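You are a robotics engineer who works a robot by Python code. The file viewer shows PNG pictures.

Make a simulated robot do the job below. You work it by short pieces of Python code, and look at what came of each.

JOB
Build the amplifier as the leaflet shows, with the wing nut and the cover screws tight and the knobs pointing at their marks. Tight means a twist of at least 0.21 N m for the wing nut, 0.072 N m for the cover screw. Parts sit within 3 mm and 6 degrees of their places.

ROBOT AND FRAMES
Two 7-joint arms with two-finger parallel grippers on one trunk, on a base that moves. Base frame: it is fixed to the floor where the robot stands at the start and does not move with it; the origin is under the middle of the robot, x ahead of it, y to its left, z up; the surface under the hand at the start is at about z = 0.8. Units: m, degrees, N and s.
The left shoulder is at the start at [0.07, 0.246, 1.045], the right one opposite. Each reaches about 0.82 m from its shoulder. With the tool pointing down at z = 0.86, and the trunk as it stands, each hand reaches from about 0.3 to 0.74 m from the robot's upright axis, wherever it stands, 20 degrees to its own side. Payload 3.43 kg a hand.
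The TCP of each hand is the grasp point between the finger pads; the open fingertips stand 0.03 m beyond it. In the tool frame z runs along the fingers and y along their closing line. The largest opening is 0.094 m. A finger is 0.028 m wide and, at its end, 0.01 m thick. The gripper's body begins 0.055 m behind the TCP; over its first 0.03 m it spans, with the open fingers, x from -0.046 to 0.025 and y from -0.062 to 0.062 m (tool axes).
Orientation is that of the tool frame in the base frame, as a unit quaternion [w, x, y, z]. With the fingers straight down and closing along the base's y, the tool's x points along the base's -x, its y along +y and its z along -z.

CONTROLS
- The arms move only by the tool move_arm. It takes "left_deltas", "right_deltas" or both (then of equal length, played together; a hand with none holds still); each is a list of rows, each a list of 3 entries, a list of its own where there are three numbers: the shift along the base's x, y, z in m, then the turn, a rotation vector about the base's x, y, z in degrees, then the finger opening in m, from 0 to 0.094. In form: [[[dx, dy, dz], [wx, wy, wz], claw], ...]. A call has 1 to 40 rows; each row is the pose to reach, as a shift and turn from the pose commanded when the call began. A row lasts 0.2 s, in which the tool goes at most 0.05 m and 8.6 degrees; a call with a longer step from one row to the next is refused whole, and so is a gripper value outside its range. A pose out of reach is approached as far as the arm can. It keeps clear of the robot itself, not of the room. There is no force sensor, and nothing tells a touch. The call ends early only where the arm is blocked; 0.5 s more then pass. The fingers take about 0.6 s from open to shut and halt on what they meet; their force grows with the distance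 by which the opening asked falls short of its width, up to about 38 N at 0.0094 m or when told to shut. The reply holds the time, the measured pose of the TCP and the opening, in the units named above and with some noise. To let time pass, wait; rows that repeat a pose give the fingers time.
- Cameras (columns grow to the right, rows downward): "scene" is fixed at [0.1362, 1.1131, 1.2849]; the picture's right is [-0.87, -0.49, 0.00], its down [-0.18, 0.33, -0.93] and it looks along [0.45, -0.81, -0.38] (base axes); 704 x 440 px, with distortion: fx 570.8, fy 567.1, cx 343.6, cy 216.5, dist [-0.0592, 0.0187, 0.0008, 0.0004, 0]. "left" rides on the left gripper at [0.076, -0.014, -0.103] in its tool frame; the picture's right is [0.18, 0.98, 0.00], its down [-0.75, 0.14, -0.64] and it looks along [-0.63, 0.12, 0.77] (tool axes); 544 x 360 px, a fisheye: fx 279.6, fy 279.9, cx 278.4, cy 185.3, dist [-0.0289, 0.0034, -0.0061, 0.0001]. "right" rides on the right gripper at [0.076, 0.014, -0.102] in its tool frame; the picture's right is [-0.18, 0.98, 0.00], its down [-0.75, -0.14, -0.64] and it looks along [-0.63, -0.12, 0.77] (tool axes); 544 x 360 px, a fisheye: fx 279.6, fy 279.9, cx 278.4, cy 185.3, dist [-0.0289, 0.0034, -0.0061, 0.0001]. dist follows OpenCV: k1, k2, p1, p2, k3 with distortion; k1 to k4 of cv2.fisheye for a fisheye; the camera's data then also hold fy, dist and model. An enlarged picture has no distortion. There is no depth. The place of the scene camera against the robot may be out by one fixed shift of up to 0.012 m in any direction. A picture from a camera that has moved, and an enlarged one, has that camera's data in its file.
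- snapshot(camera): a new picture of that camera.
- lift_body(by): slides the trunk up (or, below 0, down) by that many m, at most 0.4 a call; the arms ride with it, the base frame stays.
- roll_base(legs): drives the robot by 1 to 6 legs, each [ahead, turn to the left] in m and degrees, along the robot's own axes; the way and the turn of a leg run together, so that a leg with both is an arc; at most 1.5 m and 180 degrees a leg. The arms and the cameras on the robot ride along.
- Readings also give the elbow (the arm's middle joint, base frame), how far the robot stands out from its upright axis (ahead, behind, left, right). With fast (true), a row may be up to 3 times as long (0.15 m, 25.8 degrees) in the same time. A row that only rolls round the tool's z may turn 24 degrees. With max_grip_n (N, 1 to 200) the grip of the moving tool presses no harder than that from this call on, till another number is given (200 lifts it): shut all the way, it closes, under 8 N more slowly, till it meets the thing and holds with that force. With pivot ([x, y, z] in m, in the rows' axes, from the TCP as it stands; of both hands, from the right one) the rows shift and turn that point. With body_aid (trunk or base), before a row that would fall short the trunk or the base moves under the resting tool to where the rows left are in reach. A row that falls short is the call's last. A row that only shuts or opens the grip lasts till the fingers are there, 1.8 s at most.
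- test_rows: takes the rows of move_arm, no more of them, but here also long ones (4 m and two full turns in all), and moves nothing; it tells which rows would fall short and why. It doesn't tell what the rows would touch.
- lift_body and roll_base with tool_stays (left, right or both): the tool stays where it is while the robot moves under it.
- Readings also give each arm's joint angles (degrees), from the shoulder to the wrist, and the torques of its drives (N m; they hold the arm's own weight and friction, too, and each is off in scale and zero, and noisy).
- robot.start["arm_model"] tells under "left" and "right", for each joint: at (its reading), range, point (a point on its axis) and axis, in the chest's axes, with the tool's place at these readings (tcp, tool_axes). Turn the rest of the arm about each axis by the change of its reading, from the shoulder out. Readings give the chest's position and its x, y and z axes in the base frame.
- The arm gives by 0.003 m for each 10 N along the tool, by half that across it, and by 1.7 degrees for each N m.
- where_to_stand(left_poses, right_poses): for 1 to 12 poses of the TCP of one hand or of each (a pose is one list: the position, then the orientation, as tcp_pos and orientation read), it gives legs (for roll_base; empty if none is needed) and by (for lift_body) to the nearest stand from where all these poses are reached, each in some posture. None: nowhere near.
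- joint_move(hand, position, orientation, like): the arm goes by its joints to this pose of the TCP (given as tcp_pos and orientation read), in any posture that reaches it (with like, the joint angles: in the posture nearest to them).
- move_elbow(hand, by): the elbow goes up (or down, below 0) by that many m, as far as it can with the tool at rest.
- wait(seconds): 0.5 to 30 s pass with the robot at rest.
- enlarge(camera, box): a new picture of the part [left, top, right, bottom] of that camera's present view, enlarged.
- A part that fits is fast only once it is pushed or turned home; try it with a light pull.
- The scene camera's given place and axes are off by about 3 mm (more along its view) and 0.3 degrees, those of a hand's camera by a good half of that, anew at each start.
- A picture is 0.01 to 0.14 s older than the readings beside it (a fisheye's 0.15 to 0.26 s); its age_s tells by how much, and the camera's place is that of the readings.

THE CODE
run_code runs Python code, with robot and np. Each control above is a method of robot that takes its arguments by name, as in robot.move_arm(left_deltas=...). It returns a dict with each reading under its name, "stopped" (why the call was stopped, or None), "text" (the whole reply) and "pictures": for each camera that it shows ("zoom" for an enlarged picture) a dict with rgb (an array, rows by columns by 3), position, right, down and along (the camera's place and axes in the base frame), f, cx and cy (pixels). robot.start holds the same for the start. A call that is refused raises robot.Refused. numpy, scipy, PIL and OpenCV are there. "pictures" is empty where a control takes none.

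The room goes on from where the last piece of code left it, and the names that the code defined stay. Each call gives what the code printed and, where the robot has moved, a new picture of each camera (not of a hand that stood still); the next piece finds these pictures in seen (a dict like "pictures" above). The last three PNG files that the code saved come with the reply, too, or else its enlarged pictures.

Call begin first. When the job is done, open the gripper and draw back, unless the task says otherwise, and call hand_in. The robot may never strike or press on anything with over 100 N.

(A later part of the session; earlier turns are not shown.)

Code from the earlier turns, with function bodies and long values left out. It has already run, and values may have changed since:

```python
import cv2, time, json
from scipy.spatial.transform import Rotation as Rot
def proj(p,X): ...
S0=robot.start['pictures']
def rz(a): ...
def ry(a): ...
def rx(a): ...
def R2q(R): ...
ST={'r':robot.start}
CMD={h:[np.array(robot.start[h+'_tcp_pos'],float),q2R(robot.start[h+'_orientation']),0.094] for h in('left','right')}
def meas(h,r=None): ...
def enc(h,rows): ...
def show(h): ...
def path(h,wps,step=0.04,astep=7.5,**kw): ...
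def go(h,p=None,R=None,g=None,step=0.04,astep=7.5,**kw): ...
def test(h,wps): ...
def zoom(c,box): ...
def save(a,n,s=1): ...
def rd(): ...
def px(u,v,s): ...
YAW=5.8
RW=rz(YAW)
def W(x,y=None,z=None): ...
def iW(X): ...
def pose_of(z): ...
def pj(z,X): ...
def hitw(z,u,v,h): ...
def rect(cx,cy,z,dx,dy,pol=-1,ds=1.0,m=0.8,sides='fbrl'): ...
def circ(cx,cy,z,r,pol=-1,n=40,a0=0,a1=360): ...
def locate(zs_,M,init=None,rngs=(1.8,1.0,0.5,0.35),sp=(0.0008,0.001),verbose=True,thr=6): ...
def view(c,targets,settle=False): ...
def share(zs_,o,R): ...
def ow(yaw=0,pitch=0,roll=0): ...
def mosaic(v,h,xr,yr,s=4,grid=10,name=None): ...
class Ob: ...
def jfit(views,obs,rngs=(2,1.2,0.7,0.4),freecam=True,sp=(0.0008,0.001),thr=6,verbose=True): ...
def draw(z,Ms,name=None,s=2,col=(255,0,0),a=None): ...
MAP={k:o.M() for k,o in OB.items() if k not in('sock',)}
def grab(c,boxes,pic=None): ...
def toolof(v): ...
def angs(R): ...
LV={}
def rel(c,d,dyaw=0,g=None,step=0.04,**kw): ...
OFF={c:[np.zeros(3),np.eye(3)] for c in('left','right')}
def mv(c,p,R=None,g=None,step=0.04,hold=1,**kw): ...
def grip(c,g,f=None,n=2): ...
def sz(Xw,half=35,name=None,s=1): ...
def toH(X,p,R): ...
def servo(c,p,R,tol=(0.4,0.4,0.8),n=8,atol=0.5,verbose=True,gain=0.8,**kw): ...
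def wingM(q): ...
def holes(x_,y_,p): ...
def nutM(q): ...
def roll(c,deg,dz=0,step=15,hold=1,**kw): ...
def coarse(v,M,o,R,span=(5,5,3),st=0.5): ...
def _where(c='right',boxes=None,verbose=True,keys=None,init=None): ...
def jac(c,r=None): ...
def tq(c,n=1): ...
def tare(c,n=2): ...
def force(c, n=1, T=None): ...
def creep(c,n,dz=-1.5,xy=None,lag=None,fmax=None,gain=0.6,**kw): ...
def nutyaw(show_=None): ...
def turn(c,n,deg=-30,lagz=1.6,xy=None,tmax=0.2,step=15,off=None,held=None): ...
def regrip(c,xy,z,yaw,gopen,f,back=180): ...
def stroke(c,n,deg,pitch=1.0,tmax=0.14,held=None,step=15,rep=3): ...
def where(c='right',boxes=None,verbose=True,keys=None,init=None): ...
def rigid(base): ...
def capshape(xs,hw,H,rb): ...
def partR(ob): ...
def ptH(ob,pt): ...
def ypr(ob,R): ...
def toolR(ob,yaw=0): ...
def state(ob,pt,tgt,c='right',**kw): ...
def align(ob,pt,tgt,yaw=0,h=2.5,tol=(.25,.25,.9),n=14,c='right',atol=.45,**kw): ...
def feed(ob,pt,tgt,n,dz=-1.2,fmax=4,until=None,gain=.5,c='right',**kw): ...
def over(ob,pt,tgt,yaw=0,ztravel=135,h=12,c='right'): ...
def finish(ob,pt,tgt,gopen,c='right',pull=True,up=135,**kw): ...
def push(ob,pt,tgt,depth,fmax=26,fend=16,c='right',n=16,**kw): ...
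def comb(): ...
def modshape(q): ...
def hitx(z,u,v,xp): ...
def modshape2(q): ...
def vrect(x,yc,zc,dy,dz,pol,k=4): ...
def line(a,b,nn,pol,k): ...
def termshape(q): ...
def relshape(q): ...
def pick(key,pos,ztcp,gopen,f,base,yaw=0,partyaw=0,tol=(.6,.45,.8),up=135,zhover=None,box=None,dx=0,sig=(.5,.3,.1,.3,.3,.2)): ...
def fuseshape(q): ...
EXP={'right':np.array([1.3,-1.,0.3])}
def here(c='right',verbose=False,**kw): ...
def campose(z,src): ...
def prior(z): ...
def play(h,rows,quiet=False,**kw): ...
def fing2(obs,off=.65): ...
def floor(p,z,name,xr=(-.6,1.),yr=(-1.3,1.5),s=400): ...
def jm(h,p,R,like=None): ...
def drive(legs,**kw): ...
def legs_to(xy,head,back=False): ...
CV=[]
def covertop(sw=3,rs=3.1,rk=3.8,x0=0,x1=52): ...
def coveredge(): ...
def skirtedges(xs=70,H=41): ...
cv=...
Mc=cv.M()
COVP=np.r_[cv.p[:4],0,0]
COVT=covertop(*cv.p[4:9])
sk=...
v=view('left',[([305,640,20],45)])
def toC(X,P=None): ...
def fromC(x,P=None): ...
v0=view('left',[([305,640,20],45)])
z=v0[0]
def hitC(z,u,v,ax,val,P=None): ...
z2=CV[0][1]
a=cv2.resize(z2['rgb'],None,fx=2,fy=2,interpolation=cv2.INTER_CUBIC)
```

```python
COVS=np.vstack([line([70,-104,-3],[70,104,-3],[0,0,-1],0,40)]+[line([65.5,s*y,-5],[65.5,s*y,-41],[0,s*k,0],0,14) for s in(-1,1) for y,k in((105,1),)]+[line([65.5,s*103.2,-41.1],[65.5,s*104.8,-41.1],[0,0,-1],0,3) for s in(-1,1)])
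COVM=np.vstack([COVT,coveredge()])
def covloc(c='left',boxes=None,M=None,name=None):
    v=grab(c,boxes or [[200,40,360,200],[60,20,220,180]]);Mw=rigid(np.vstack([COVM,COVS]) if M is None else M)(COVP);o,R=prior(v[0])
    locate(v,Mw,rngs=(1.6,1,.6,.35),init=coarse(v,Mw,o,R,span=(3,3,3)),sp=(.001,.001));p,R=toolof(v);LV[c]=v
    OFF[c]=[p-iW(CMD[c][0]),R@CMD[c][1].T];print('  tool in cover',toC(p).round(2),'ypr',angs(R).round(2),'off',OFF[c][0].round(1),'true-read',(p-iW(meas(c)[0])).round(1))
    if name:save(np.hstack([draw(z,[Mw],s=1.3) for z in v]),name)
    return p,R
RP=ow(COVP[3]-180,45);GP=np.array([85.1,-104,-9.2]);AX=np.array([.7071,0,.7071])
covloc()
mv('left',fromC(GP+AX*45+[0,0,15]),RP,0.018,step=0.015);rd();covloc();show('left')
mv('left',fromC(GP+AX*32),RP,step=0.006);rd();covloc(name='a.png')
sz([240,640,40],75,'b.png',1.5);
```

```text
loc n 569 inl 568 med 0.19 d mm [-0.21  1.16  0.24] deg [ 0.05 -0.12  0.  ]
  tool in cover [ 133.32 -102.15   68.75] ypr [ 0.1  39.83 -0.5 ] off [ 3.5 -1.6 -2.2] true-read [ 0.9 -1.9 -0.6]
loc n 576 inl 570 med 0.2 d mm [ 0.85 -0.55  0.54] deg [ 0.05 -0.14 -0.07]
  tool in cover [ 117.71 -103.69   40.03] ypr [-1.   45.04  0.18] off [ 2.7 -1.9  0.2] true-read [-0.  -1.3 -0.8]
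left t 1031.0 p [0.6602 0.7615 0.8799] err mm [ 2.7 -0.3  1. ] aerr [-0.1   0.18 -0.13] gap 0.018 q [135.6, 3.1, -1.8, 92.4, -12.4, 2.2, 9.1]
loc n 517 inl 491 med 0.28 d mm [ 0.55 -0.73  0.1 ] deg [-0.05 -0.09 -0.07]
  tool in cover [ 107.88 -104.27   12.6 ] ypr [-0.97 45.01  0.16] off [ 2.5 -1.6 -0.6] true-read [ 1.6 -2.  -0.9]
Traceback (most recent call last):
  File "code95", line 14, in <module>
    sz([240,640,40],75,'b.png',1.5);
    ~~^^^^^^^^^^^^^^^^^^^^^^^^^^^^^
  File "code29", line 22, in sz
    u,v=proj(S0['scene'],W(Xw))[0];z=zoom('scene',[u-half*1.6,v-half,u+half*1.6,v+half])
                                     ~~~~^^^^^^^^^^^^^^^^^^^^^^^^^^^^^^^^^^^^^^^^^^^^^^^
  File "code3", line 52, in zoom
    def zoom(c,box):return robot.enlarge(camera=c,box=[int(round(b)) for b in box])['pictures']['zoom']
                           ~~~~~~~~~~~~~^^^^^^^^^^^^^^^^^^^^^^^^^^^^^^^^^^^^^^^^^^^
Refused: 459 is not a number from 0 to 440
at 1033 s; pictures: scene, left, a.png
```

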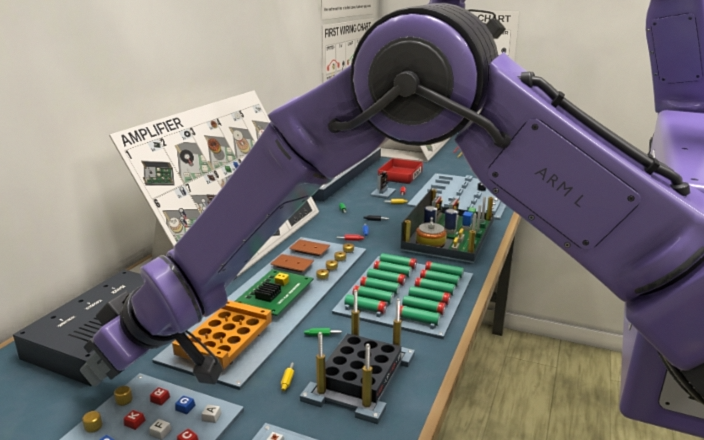

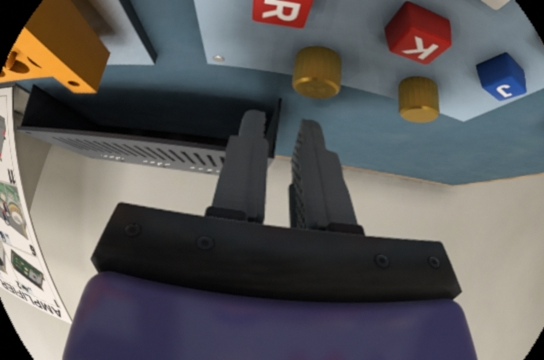

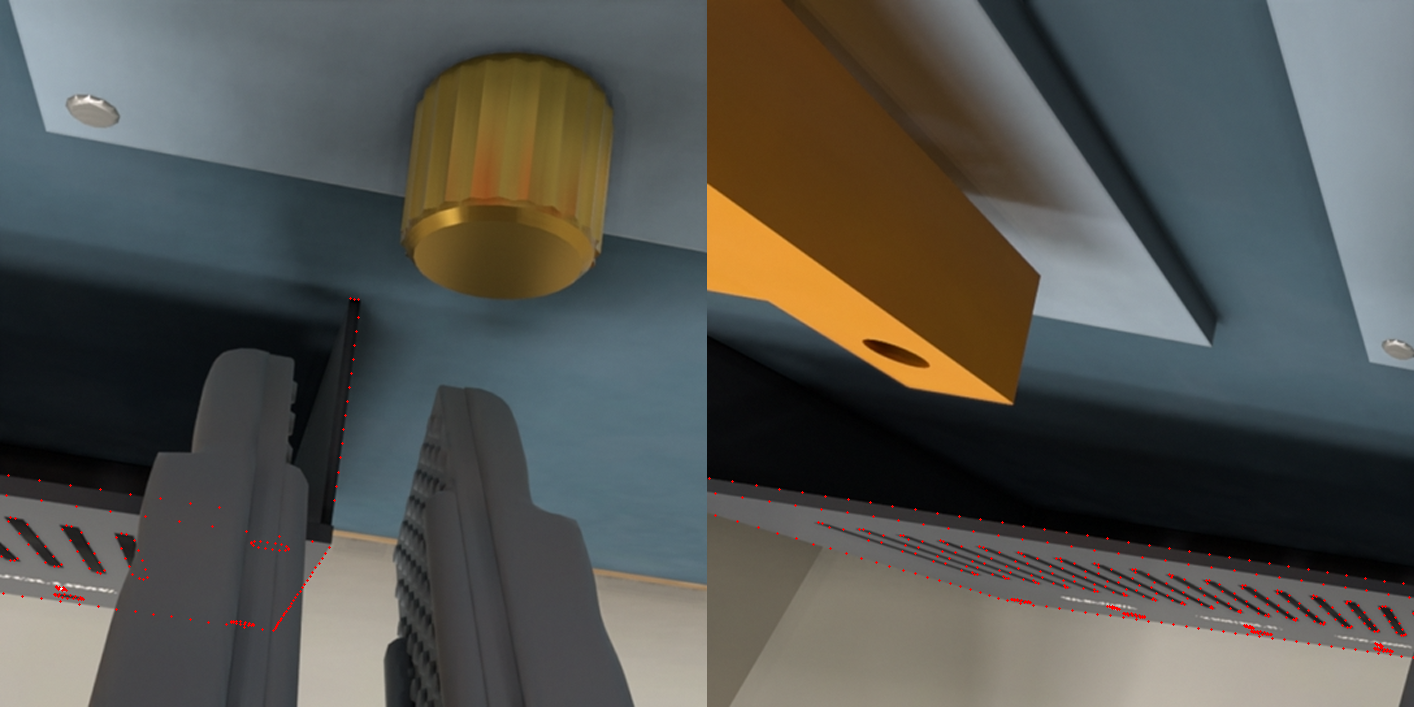

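```python
def sz(Xw,half=35,name=None,s=1):
    u,v=proj(S0['scene'],W(Xw))[0];l=min(max(u-half*1.6,0),704-3.2*half);t=min(max(v-half,0),440-2*half);z=zoom('scene',[l,t,l+half*3.2,t+half*2])
    if name:save(z['rgb'],name,s)
    return z
z=sz([210,640,50],60);oc=iW(LV['left'][0]['o']);print('lens',oc)
Ms=[line([x,oc[1],0],[x,oc[1],100],[1,0,0],0,1)[:0] for x in(0,)]
G=np.array([[x,oc[1],h,0,0,0,0,0,0,0] for x in range(100,320,20) for h in range(0,121,20)],float)
a=draw(z,[G],s=1.8);u,v=pj(z,W(oc))*1.8;cv2.circle(a,(int(u),int(v)),5,(0,255,0),-1)
for h in range(0,121,20):
    u,v=pj(z,W([100,oc[1],h]))*1.8;cv2.putText(a,str(h),(int(u)+4,int(v)),0,.5,(255,255,0),1)
save(a,'a.png')
```

```text
lens [144.7609 627.4556  70.2996]
at 1033 s; pictures: a.png
```

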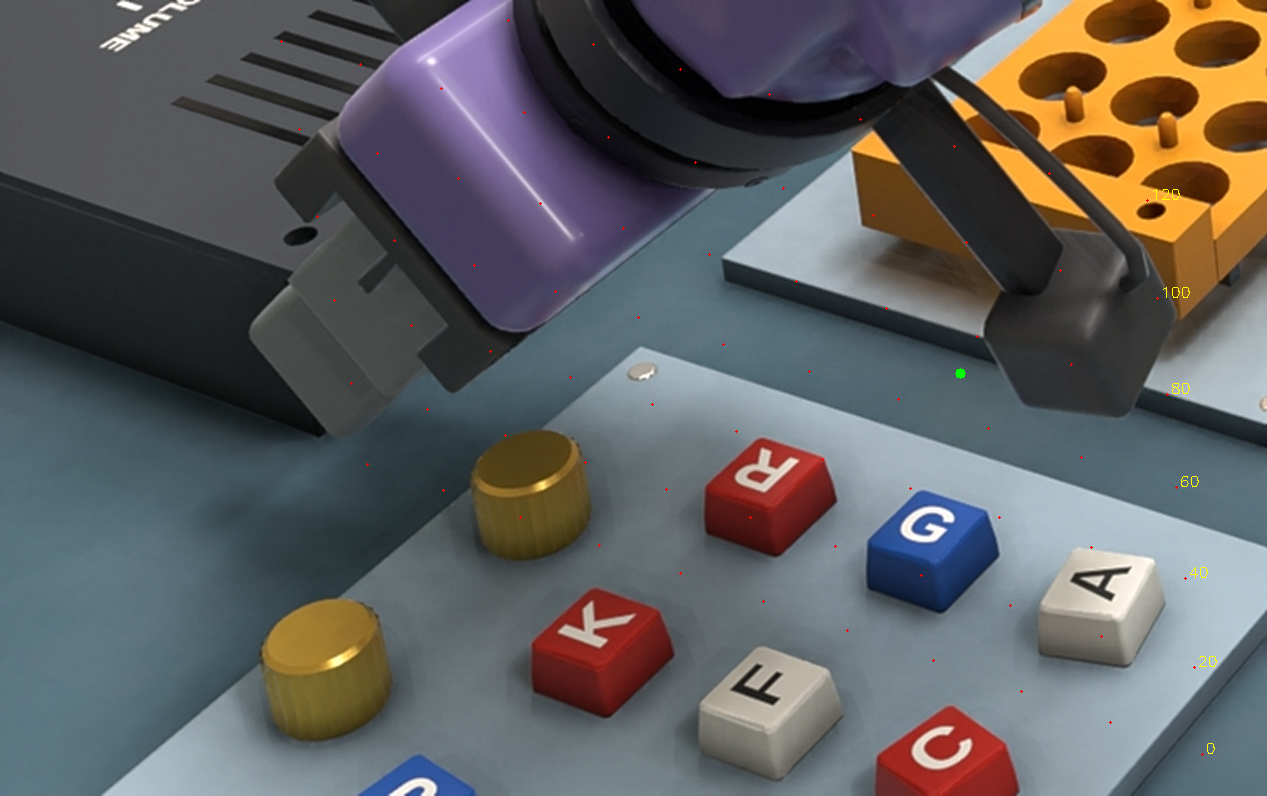

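```python
tare('left',3)
for d in(20,10,4,0):
    mv('left',fromC(GP+AX*d),None,step=0.004);rd();p,R=covloc();F=force('left');print(d,(toC(p)-GP-AX*d).round(2),F.round(1))
    if abs(F[:3]).max()>5:break
for i in range(4):
    e=toC(p)-GP
    if abs(e).max()<.6:break
    mv('left',fromC(GP),None,step=.003);rd();p,R=covloc();print((toC(p)-GP).round(2),force('left').round(1))
covloc(name='a.png');sz([300,640,25],22,'b.png',1.3);show('left')
```

```text
loc n 504 inl 450 med 0.49 d mm [ 0.82  0.82 -0.15] deg [-0.   -0.13 -0.02]
  tool in cover [ 100.14 -103.84    3.89] ypr [-0.97 44.98  0.16] off [ 1.6 -1.7 -1.7] true-read [ 1.1 -1.6 -0.1]
20 [ 0.9   0.16 -1.05] [-0.4  0.5  0.3 -0. ]
loc n 503 inl 426 med 0.52 d mm [ 0.62  0.21 -0.64] deg [ 0.05 -0.11 -0.02]
  tool in cover [  92.26 -103.54   -2.02] ypr [-0.93 44.98  0.17] off [ 1.5 -2.2 -1.6] true-read [ 0.2 -2.8 -1. ]
10 [0.09 0.46 0.11] [-1.5  0.5  1.5 -0. ]
loc n 456 inl 392 med 0.63 d mm [0.78 0.47 0.68] deg [-0.06  0.    0.02]
  tool in cover [  88.36 -104.18   -6.06] ypr [-0.93 44.95  0.18] off [ 1.1 -2.  -1.3] true-read [ 1.7 -1.2 -1.2]
4 [ 0.43 -0.18  0.31] [-0.9 -0.1  1.3  0. ]
loc n 438 inl 369 med 0.64 d mm [ 0.25 -0.56  0.58] deg [-0.01  0.   -0.01]
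  tool in cover [  85.2  -104.36   -8.69] ypr [-0.89 44.89  0.18] off [ 1.  -1.6 -0.7] true-read [ 0.6 -1.5 -1.1]
0 [ 0.1  -0.36  0.51] [-1.8  0.5  2.2 -0. ]
loc n 436 inl 369 med 0.65 d mm [ 0.24 -0.57  0.58] deg [-0.01  0.   -0.01]
  tool in cover [  85.21 -104.36   -8.69] ypr [-0.89 44.89  0.18] off [ 1.  -1.6 -0.7] true-read [ 0.6 -1.5 -1.1]
left t 1039.7 p [0.6919 0.7651 0.8314] err mm [ 0.4 -0.1  0.3] aerr [ 0.03  0.15 -0.08] gap 0.018 q [124.0, 3.5, -1.1, 80.8, -12.3, 2.2, 8.9]
at 1040 s; pictures: scene, left, a.png, b.png
```

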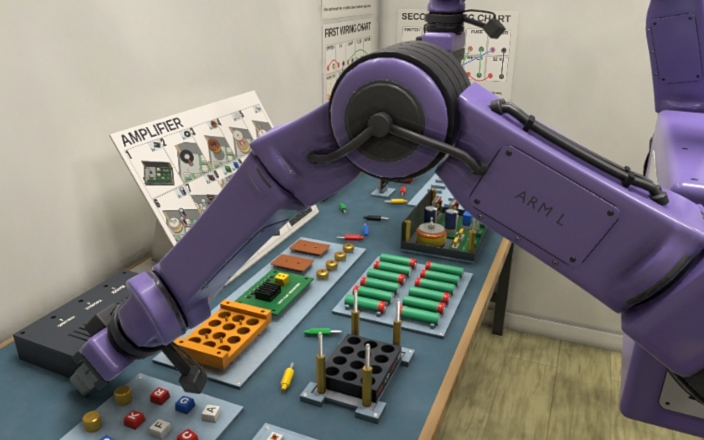

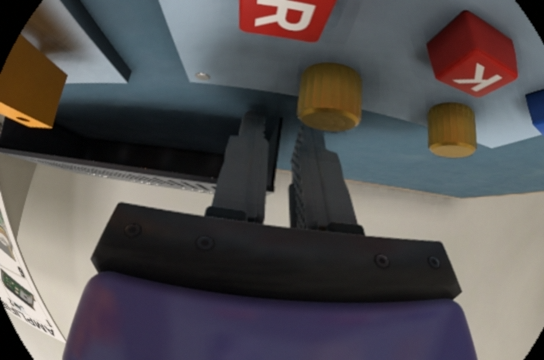

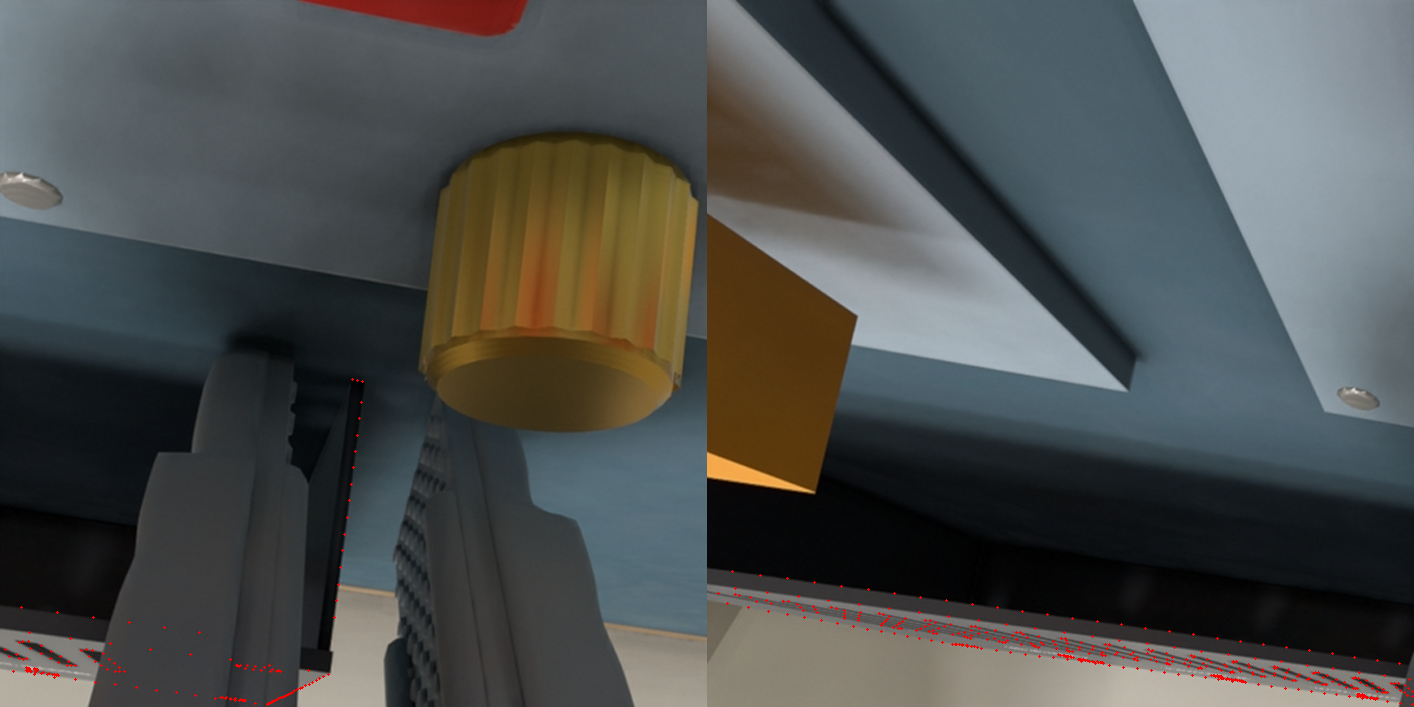

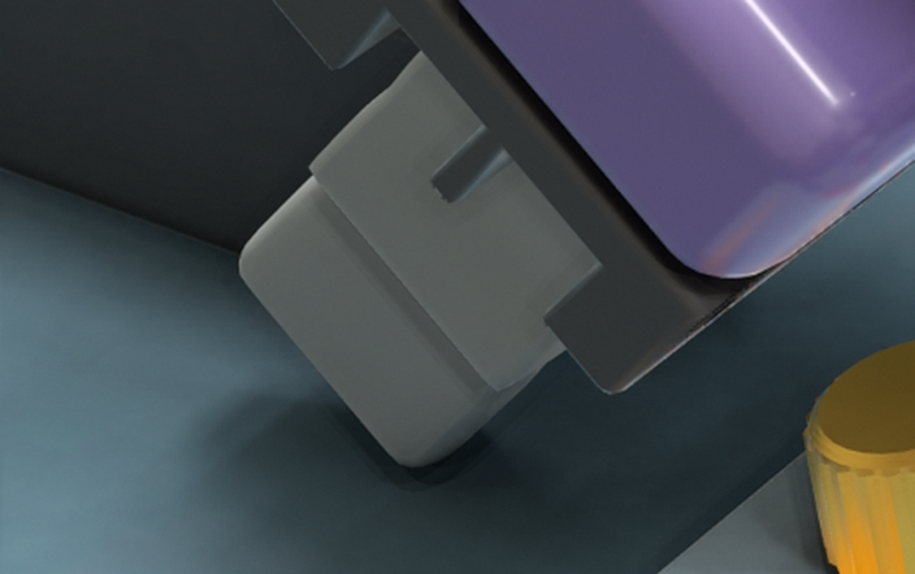

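```python
rel('left',[1.0,0.3,-0.3]);rd();p,R=covloc();tare('left',3)
grip('left',0,200,3);rd();p,R=covloc();print(force('left',2).round(1))
def covInHand(p,R,P=None):
    P=COVP if P is None else P;Rq=RW.T@ow()@R.T@RW@(rz(P[3])@ry(P[4])@rx(P[5]));return np.r_[toH(P[:3],p,R),Rot.from_matrix(Rq).as_euler('ZYX',degrees=True)]
HB=[[200,60,340,200],[0,60,170,230]]
a0=grab('left',HB)
rel('left',[0,0,15],step=0.003);rd();F=force('left',3);print('F',F.round(2));show('left')
a1=grab('left',HB);robot.wait(seconds=10);a2=grab('left',HB)
save(np.vstack([np.hstack([a[i]['rgb'] for a in(a0,a1,a2)]) for i in(0,1)]),'a.png');sz([375,540,30],60,'b.png',1.3);
```

```text
loc n 437 inl 368 med 0.64 d mm [ 0.37 -0.1   1.46] deg [-0.03  0.07  0.01]
  tool in cover [  84.27 -104.16   -9.16] ypr [-0.92 44.92  0.17] off [ 0.9 -2.1 -0.9] true-read [ 1.7 -2.5 -1.4]
gap 0.0012
loc n 435 inl 361 med 0.67 d mm [0.06 0.38 1.34] deg [-0.04  0.04 -0.  ]
  tool in cover [  84.33 -104.16   -9.1 ] ypr [-0.84 44.97 -0.04] off [ 0.9 -2.2 -0.9] true-read [ 1.5 -2.  -1.5]
[-1.3  1.8  0.5 -0.1]
F [ 1.47 -0.15  3.08  0.27]
left t 1047.4 p [0.6939 0.766  0.845 ] err mm [ 1.4  0.4 -0.8] aerr [-0.17  0.25  0.09] gap 0.0012 q [125.5, 4.1, -0.6, 80.8, -12.1, 0.3, 9.0]
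at 1057 s; pictures: scene, left, a.png, b.png
```

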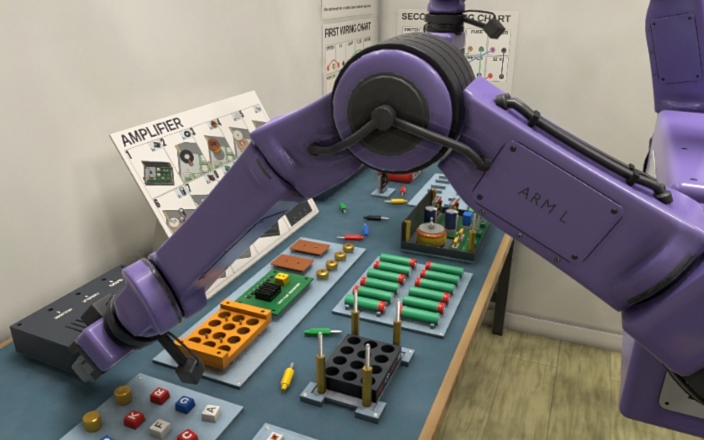

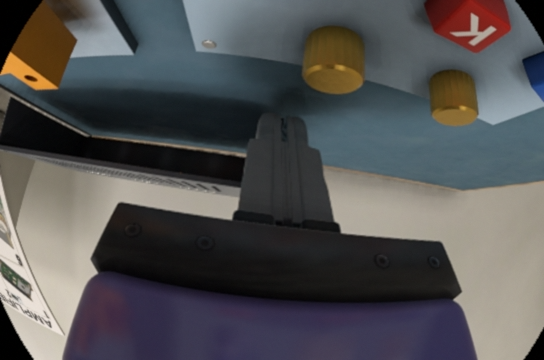

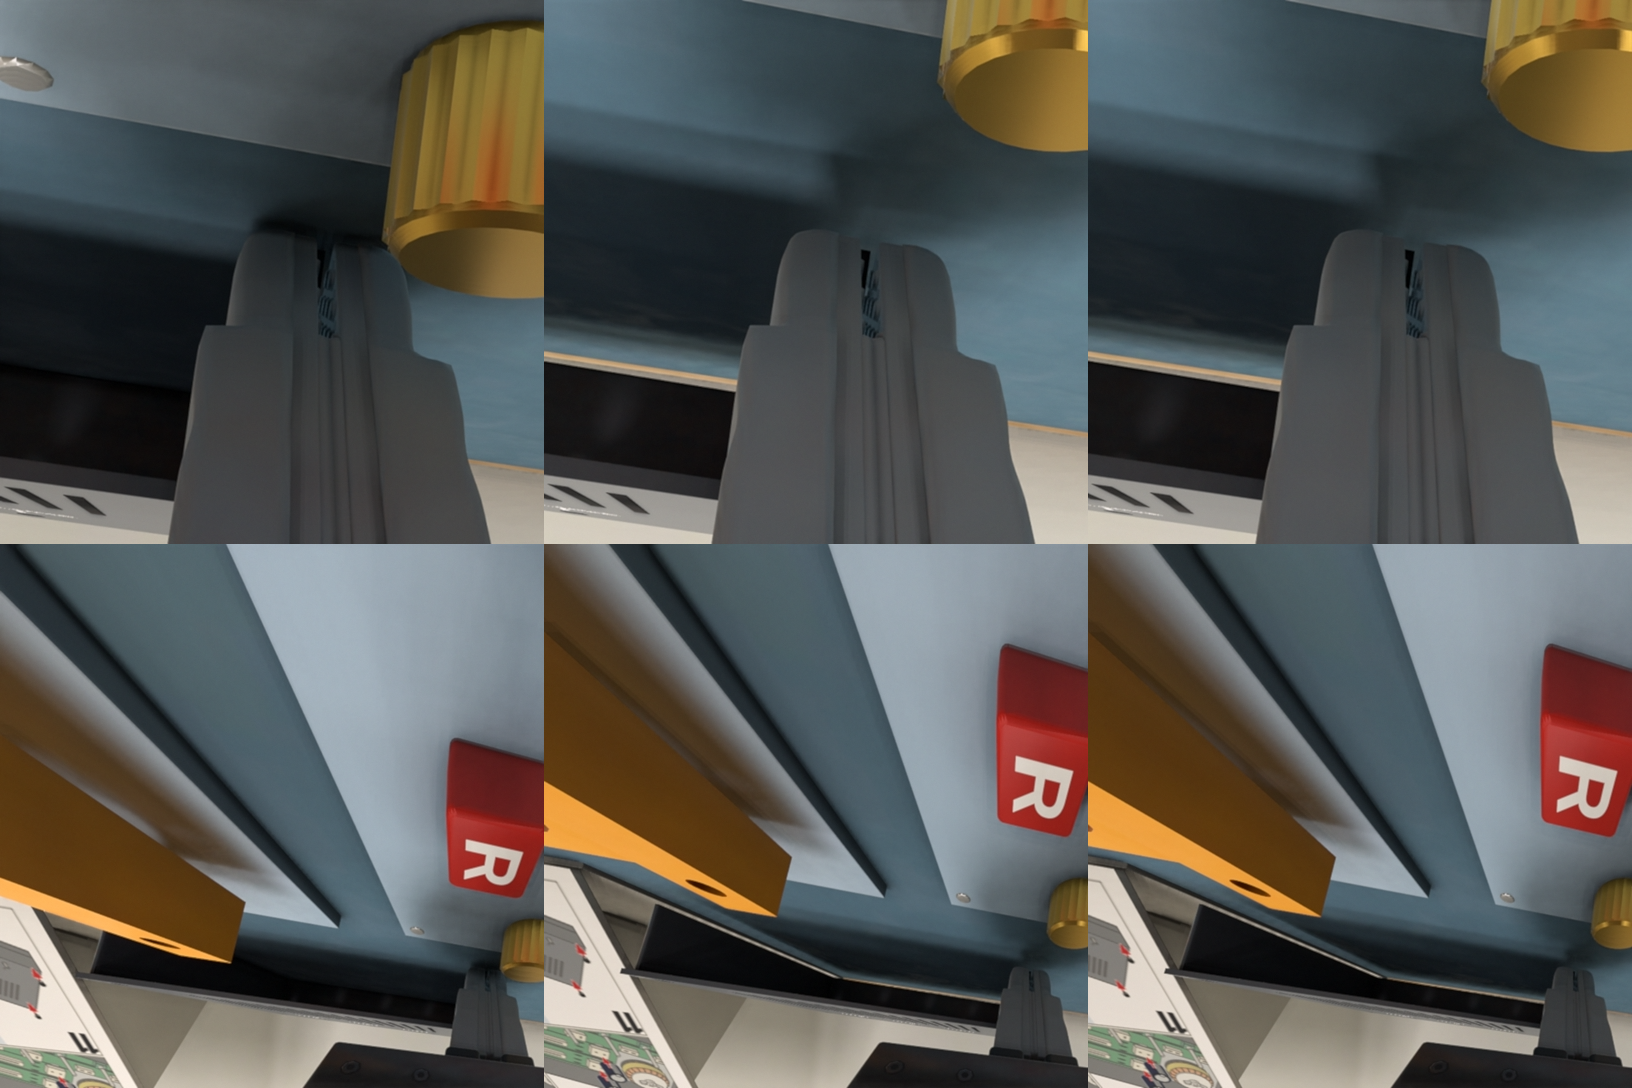

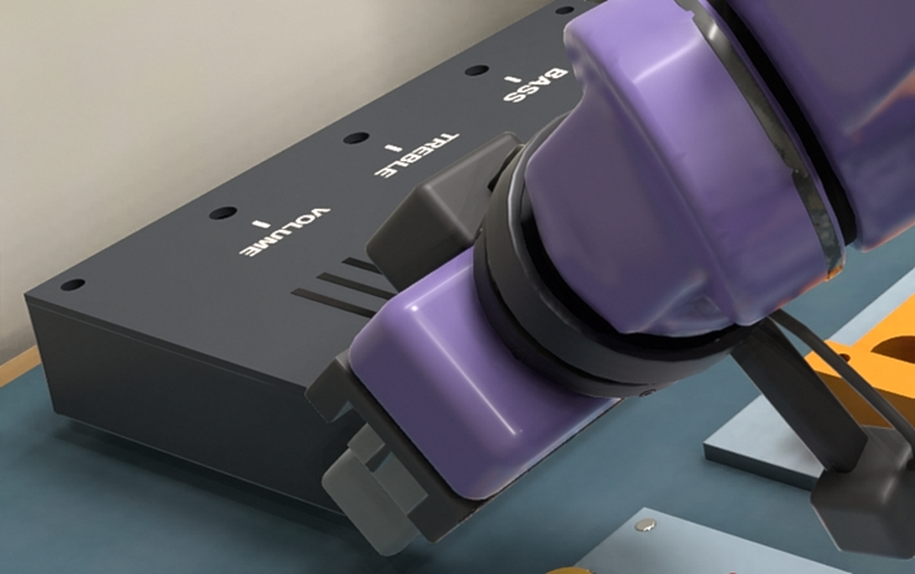

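```python
Rc_=CMD['left'][1].copy()
wps=[(CMD['left'][0]+RW@np.array(d)/1e3,None,None,s) for d,s in(([-5,15,40],.008),([-30,25,150],.012),([-200,25,190],.015))]
test('left',wps);path('left',wps);rd()
a3=grab('left',HB);save(np.hstack([a2[0]['rgb'],a3[0]['rgb'],a3[1]['rgb']]),'a.png')
TH=75;CEN=np.array([-2,-422,41.])
PS=np.r_[CEN,TH,0,0];GPH=np.array([84.33,-104.16,-9.1])
pf=W(fromC(GPH,PS));Rf=ow(TH-180,45)
r=robot.where_to_stand(left_poses=[[*map(float,pf),*R2q(Rf)],[*map(float,pf+[0,0,.15]),*R2q(Rf)]]);print(r['text'])
```

```text
every row is in reach
left t 1064.4 p [0.4918 0.77   1.0357] err mm [ 0.8 -0.3 -0.1] aerr [-0.16  0.04  0.09] gap 0.0012 q [169.9, 66.9, 25.5, 127.9, -81.8, -68.1, 76.6]
legs: [[0.0, -66.8], [0.5712, 0.0], [0.0, 66.8]]
by: 0.0
at 1065 s; pictures: scene, left, a.png
```

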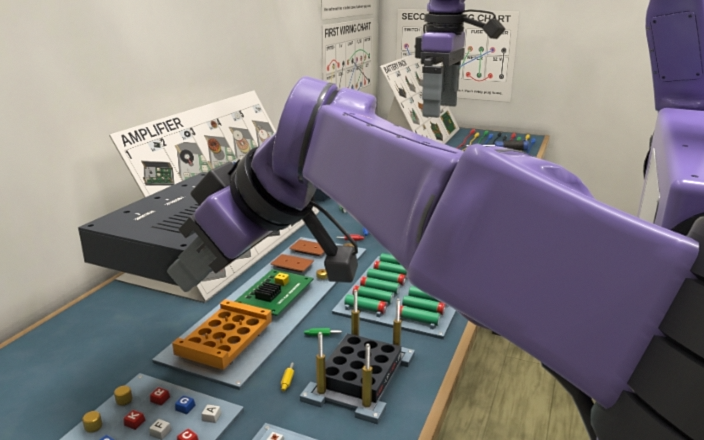

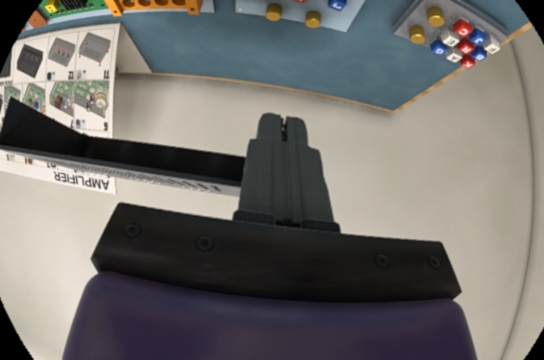

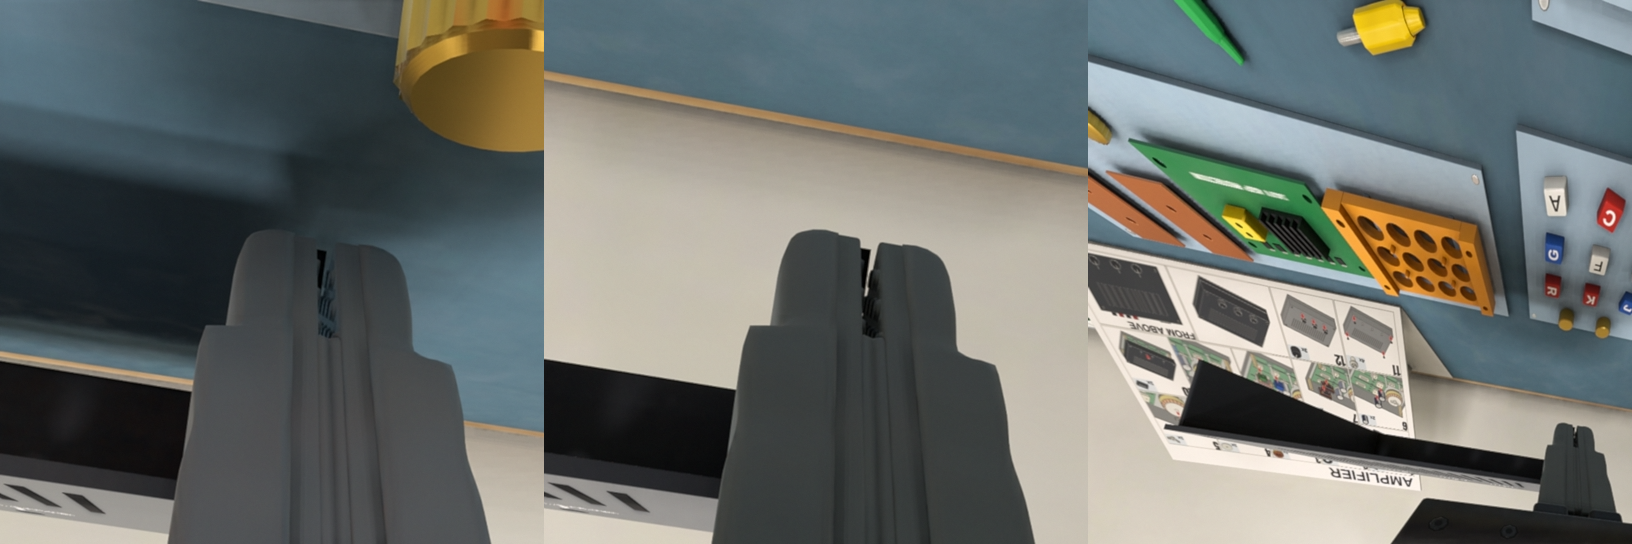

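```python
Rrel_=ow(-1,0).T@Rc_   # tool orientation for a level cover at yaw 179
def pinchpose(cen,th):
    P=np.r_[cen,th,0,0];return W(fromC(GPH,P)),rz(th-179.07)@Rc_
c_now=iW(CMD['left'][0])-rz(179.07)@GPH;print(c_now)
c_end=np.array([10,400,200.])
wps=[(*pinchpose(c_now+(c_end-c_now)*t,179.07+(75-179.07)*t),None) for t in np.linspace(0,1,36)[1:]]
rows=[(p,R,0.) for p,R,_ in wps]
print(robot.test_rows(left_deltas=enc('left',rows))['text'])
```

```text
[174.2456 561.3013 244.8952]
every row is in reach
at 1065 s; pictures: scene
```

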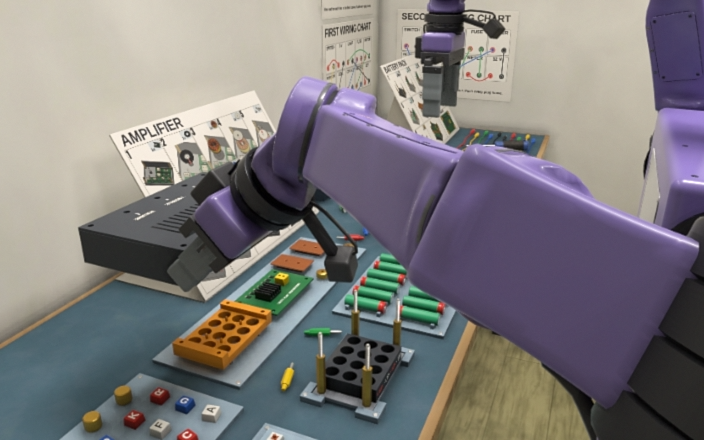

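```python
r=play('left',rows);rd();print(r['text'])
a4=grab('left',HB);save(np.hstack([a3[0]['rgb'],a4[0]['rgb']]),'a.png')
```

```text
left t 1072.8 p [0.5548 0.5619 0.9905] err mm [ 1.8 -1.3 -0.4] aerr [-0.07  0.2   0.  ] gap 0.0012 q [112.3, 36.1, 68.1, 76.9, -3.2, -83.4, -51.2]
t: 1072.8
left_tcp_pos: [0.5548, 0.5619, 0.9905]
left_orientation: [0.25, 0.702, 0.599, -0.292]
left_finger_gap: 0.0012
left_joint angles: [112.3, 36.1, 68.1, 76.9, -3.2, -83.4, -51.2]
left_joint torques: [16.81, -1.33, 9.21, -2.85, 1.38, 0.37, 0.19]
left_elbow: [0.2807, 0.8556, 1.1348]
right_tcp_pos: [0.4751, 0.1709, 1.0998]
right_orientation: [-0.001, -0.029, 1.0, -0.002]
right_finger_gap: 0.0935
right_joint angles: [169.6, -15.3, -21.2, 96.6, 46.7, -95.1, 6.2]
right_joint torques: [10.57, 1.59, -3.71, -6.78, -0.07, -0.06, 0.02]
right_elbow: [0.1595, 0.2723, 1.3236]
left joints allow a turn about the tool's z of: [160.0, -260.0]
trunk travel left (down, up): [-0.633, 0.207]
robot x, y, heading: [-0.0045, 0.4425, 3.5]
stands out: [0.654, 0.272, 0.472, 0.362]
chest position: [-0.0019, 0.4438, 1.0515]
chest axes: [[0.9982, 0.0594, -0.0006], [-0.0594, 0.9982, 0.0001], [0.0006, -0.0001, 1.0]]
at 1073 s; pictures: scene, left, a.png
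```

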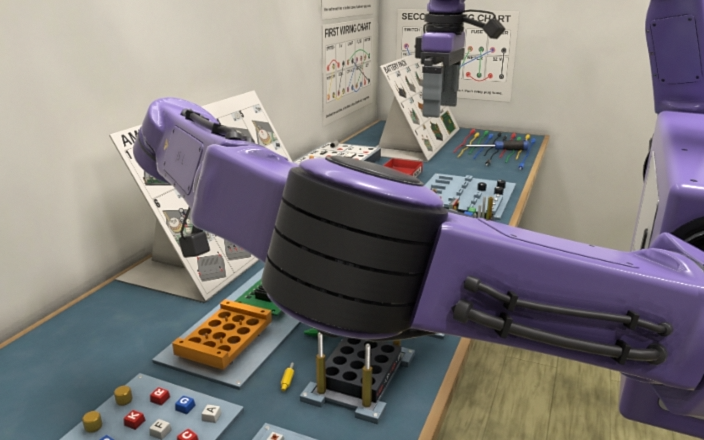

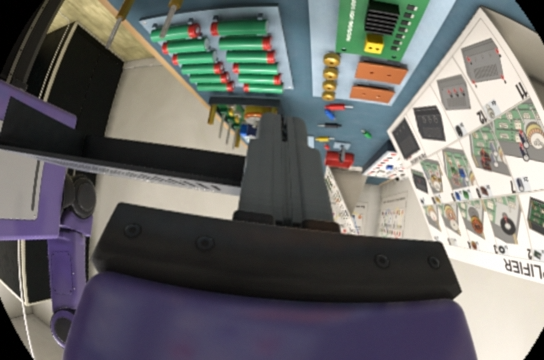

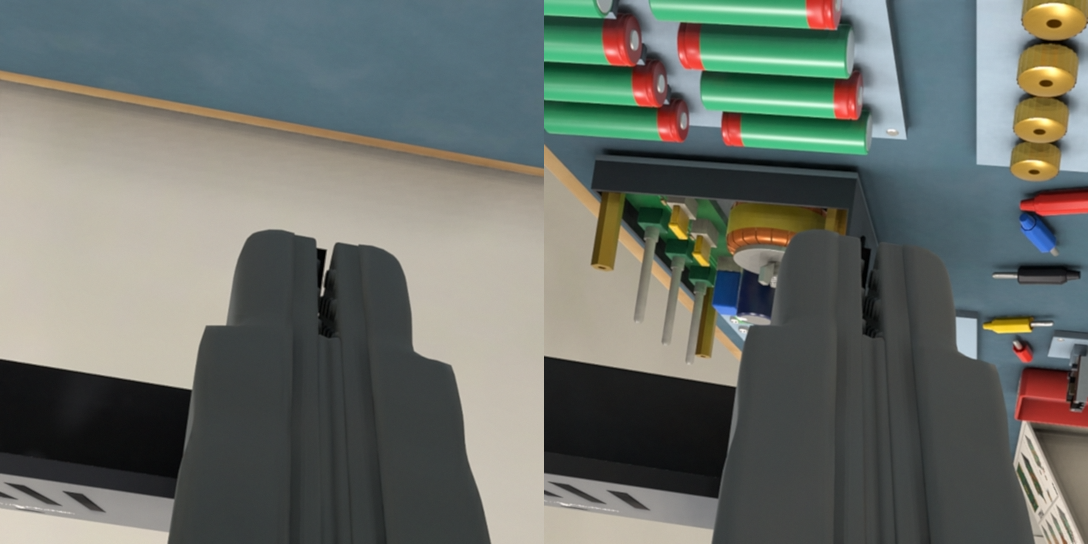

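```python
def cmd_ride(r0,r1):
    pass
x,y,h=ST['r']['robot x, y, heading']
drive([[0,YAW-90-h],[0.37,0]]);a5=grab('left',HB[:1])
x,y,h=ST['r']['robot x, y, heading'];drive([[0,YAW-h]])
L=legs_to((-440,-415),0,back=True);print(L);r=drive(L)
a6=grab('left',HB[:1]);save(np.hstack([a4[0]['rgb'],a6[0]['rgb']]),'a.png');show('left');print(iW(meas('left')[0]),angs(meas('left')[1]))
```

```text
robot [0.0364, 0.0749, -84.4] W [-431.   21.] stopped None [0.652, 0.272, 0.472, 0.363]
robot [0.0351, 0.0733, 5.3] W [-432.   19.] stopped None [0.654, 0.272, 0.471, 0.363]
[[0, np.float64(89.4904672182966)], [np.float64(-0.43455827796111124), 0], [0, np.float64(-88.9904672182966)]]
robot [0.0682, -0.3659, 6.0] W [-444. -421.] stopped None [0.654, 0.272, 0.472, 0.363]
left t 1094.2 p [ 0.6127 -0.2215  0.99  ] err mm [0. 0. 0.] aerr [0. 0. 0.] gap 0.0012 q [112.3, 36.1, 67.9, 76.6, -3.0, -83.4, -51.6]
[ 112.5081 -332.1701  190.    ] [-102.3702   45.3806    0.3754]
at 1094 s; pictures: scene, right, left, a.png
```

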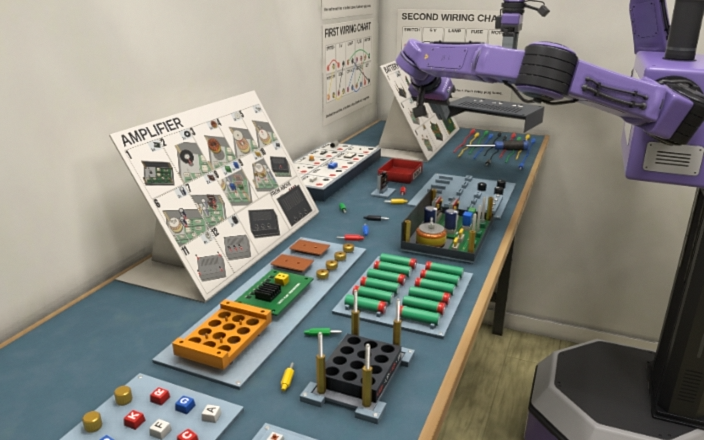

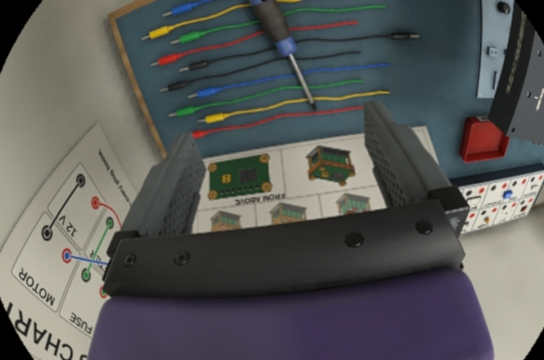

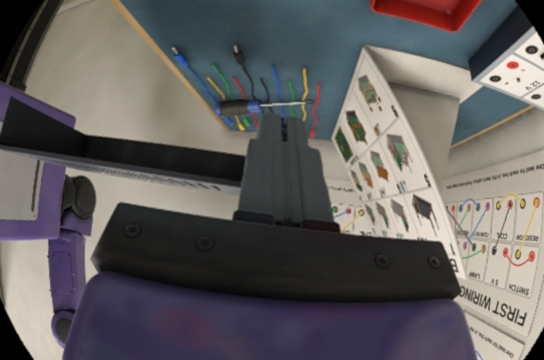

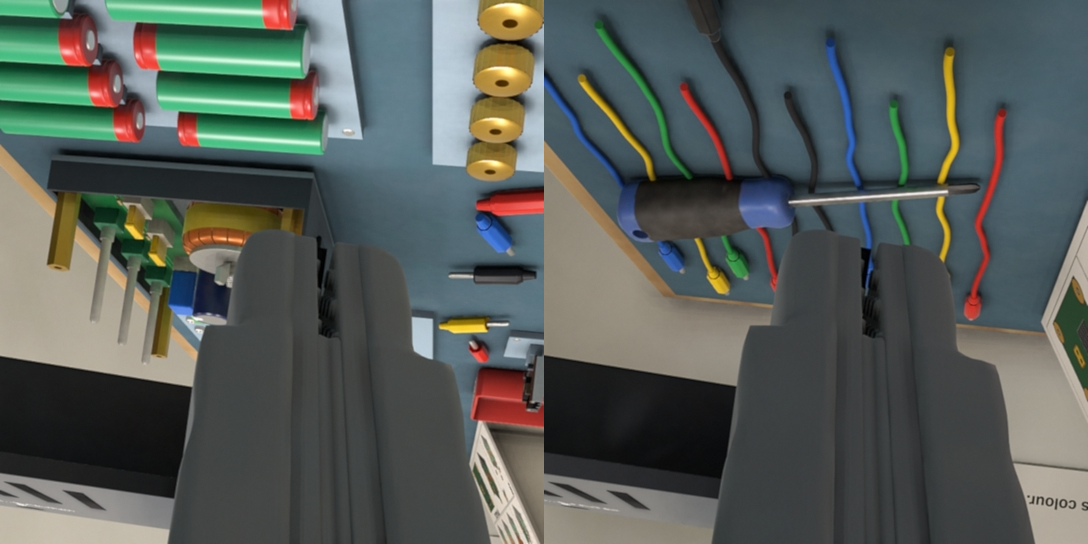

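```python
go('right',W(-10,-600,230),ow(60),quiet=True);rd();show('right')
OFF['left']=[np.array([2.,-1.8,-.8]),np.eye(3)]
pt,Rt=pinchpose(np.array([-2,-425,41+45.])-OFF['left'][0],75)
test('left',[(pt+[0,0,.08],Rt),(pt,Rt),(pt-[0,0,.047],Rt)])
path('left',[(pt+[0,0,.08],Rt,None,.012),(pt,Rt,None,.01)],astep=3);rd();print(ST['r']['left_elbow'])
```

```text
SHORT? [ 0.0316 -0.1006  0.0607] ["right hand out of reach, approached as far as the arm can: row 2 (row 2: the arm would meet the robot's body; short by 0.015 m and 6.0 degrees)"]
right t 1095.6 p [ 0.5495 -0.6008  1.0907] err mm [0.  0.1 0. ] aerr [0. 0. 0.] gap 0.0935 q [169.5, -19.4, -21.3, 99.0, 50.3, -94.3, -3.6]
every row is in reach
left t 1099.6 p [ 0.623  -0.2582  0.8793] err mm [ 0.7 -1.   1.6] aerr [-0.01 -0.03  0.09] gap 0.0012 q [101.4, 29.5, 65.4, 73.2, -7.6, -73.1, -63.3]
[0.3543, 0.0318, 1.0918]
at 1100 s; pictures: scene, right, left
```

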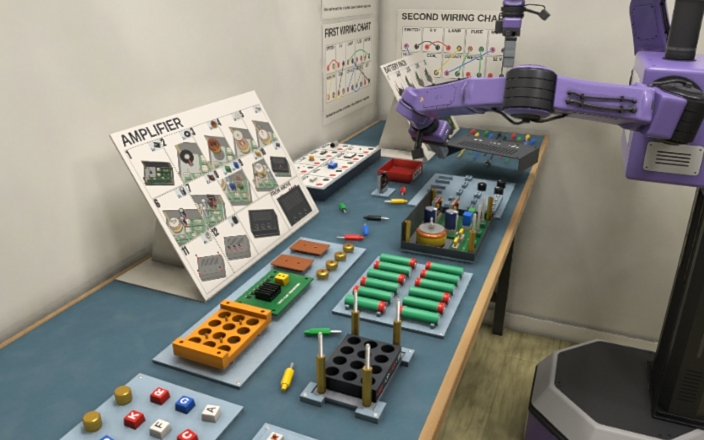

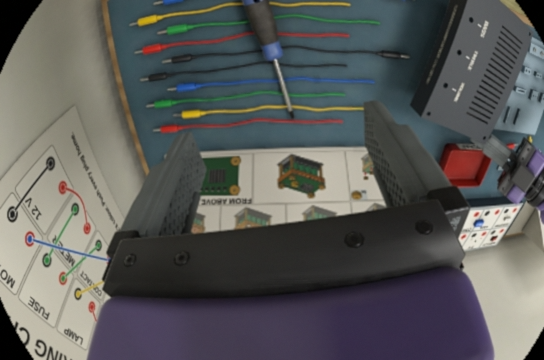

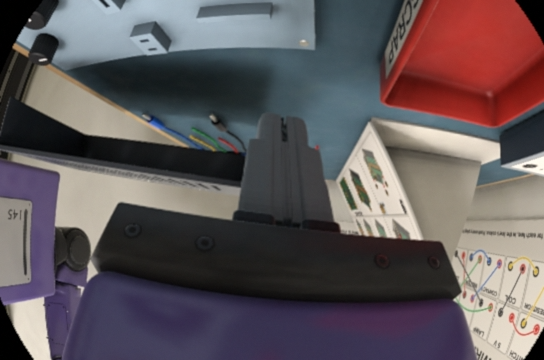

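```python
TRK=[k for k in MAP if not(k[0]=='S' or k[:2] in('so','C_'))];print(TRK)
EXP['left']=np.array([1,-1.7,-1.])
BL=[[200,0,340,140],[80,0,220,140]]
p,R=where('left',boxes=BL,keys=TRK);OFF['left']=[p-iW(CMD['left'][0]),R@CMD['left'][1].T]
Mt=np.vstack([MAP[k] for k in TRK]);save(np.hstack([draw(z,[Mt],s=1.3) for z in LV['left']]),'a.png')
print('want',fromC(GPH,np.r_[-2,-425,86,75,0,0]))
```

```text
['tray', 'blk', 's1', 's2', 's3', 's4', 'h_c1', 'h_c2', 'hh_c1', 'hh_c2', 'h_m1', 'h_m2', 'hh_m1', 'hh_m2', 'h_t', 'h_r', 'h_f1', 'h_f2']
loc n 157 inl 157 med 0.06 d mm [-0.33  1.58  0.19] deg [0.08 0.06 0.07]
  tool [ 120.23 -367.74   78.59] ypr [-104.66   45.07    0.17] | cmd [ 118.44 -368.7    77.7 ] | read [ 119.1 -369.6   79.5] gap 0.0012
want [ 120.437  -370.5021   76.9   ]
at 1100 s; pictures: a.png
```

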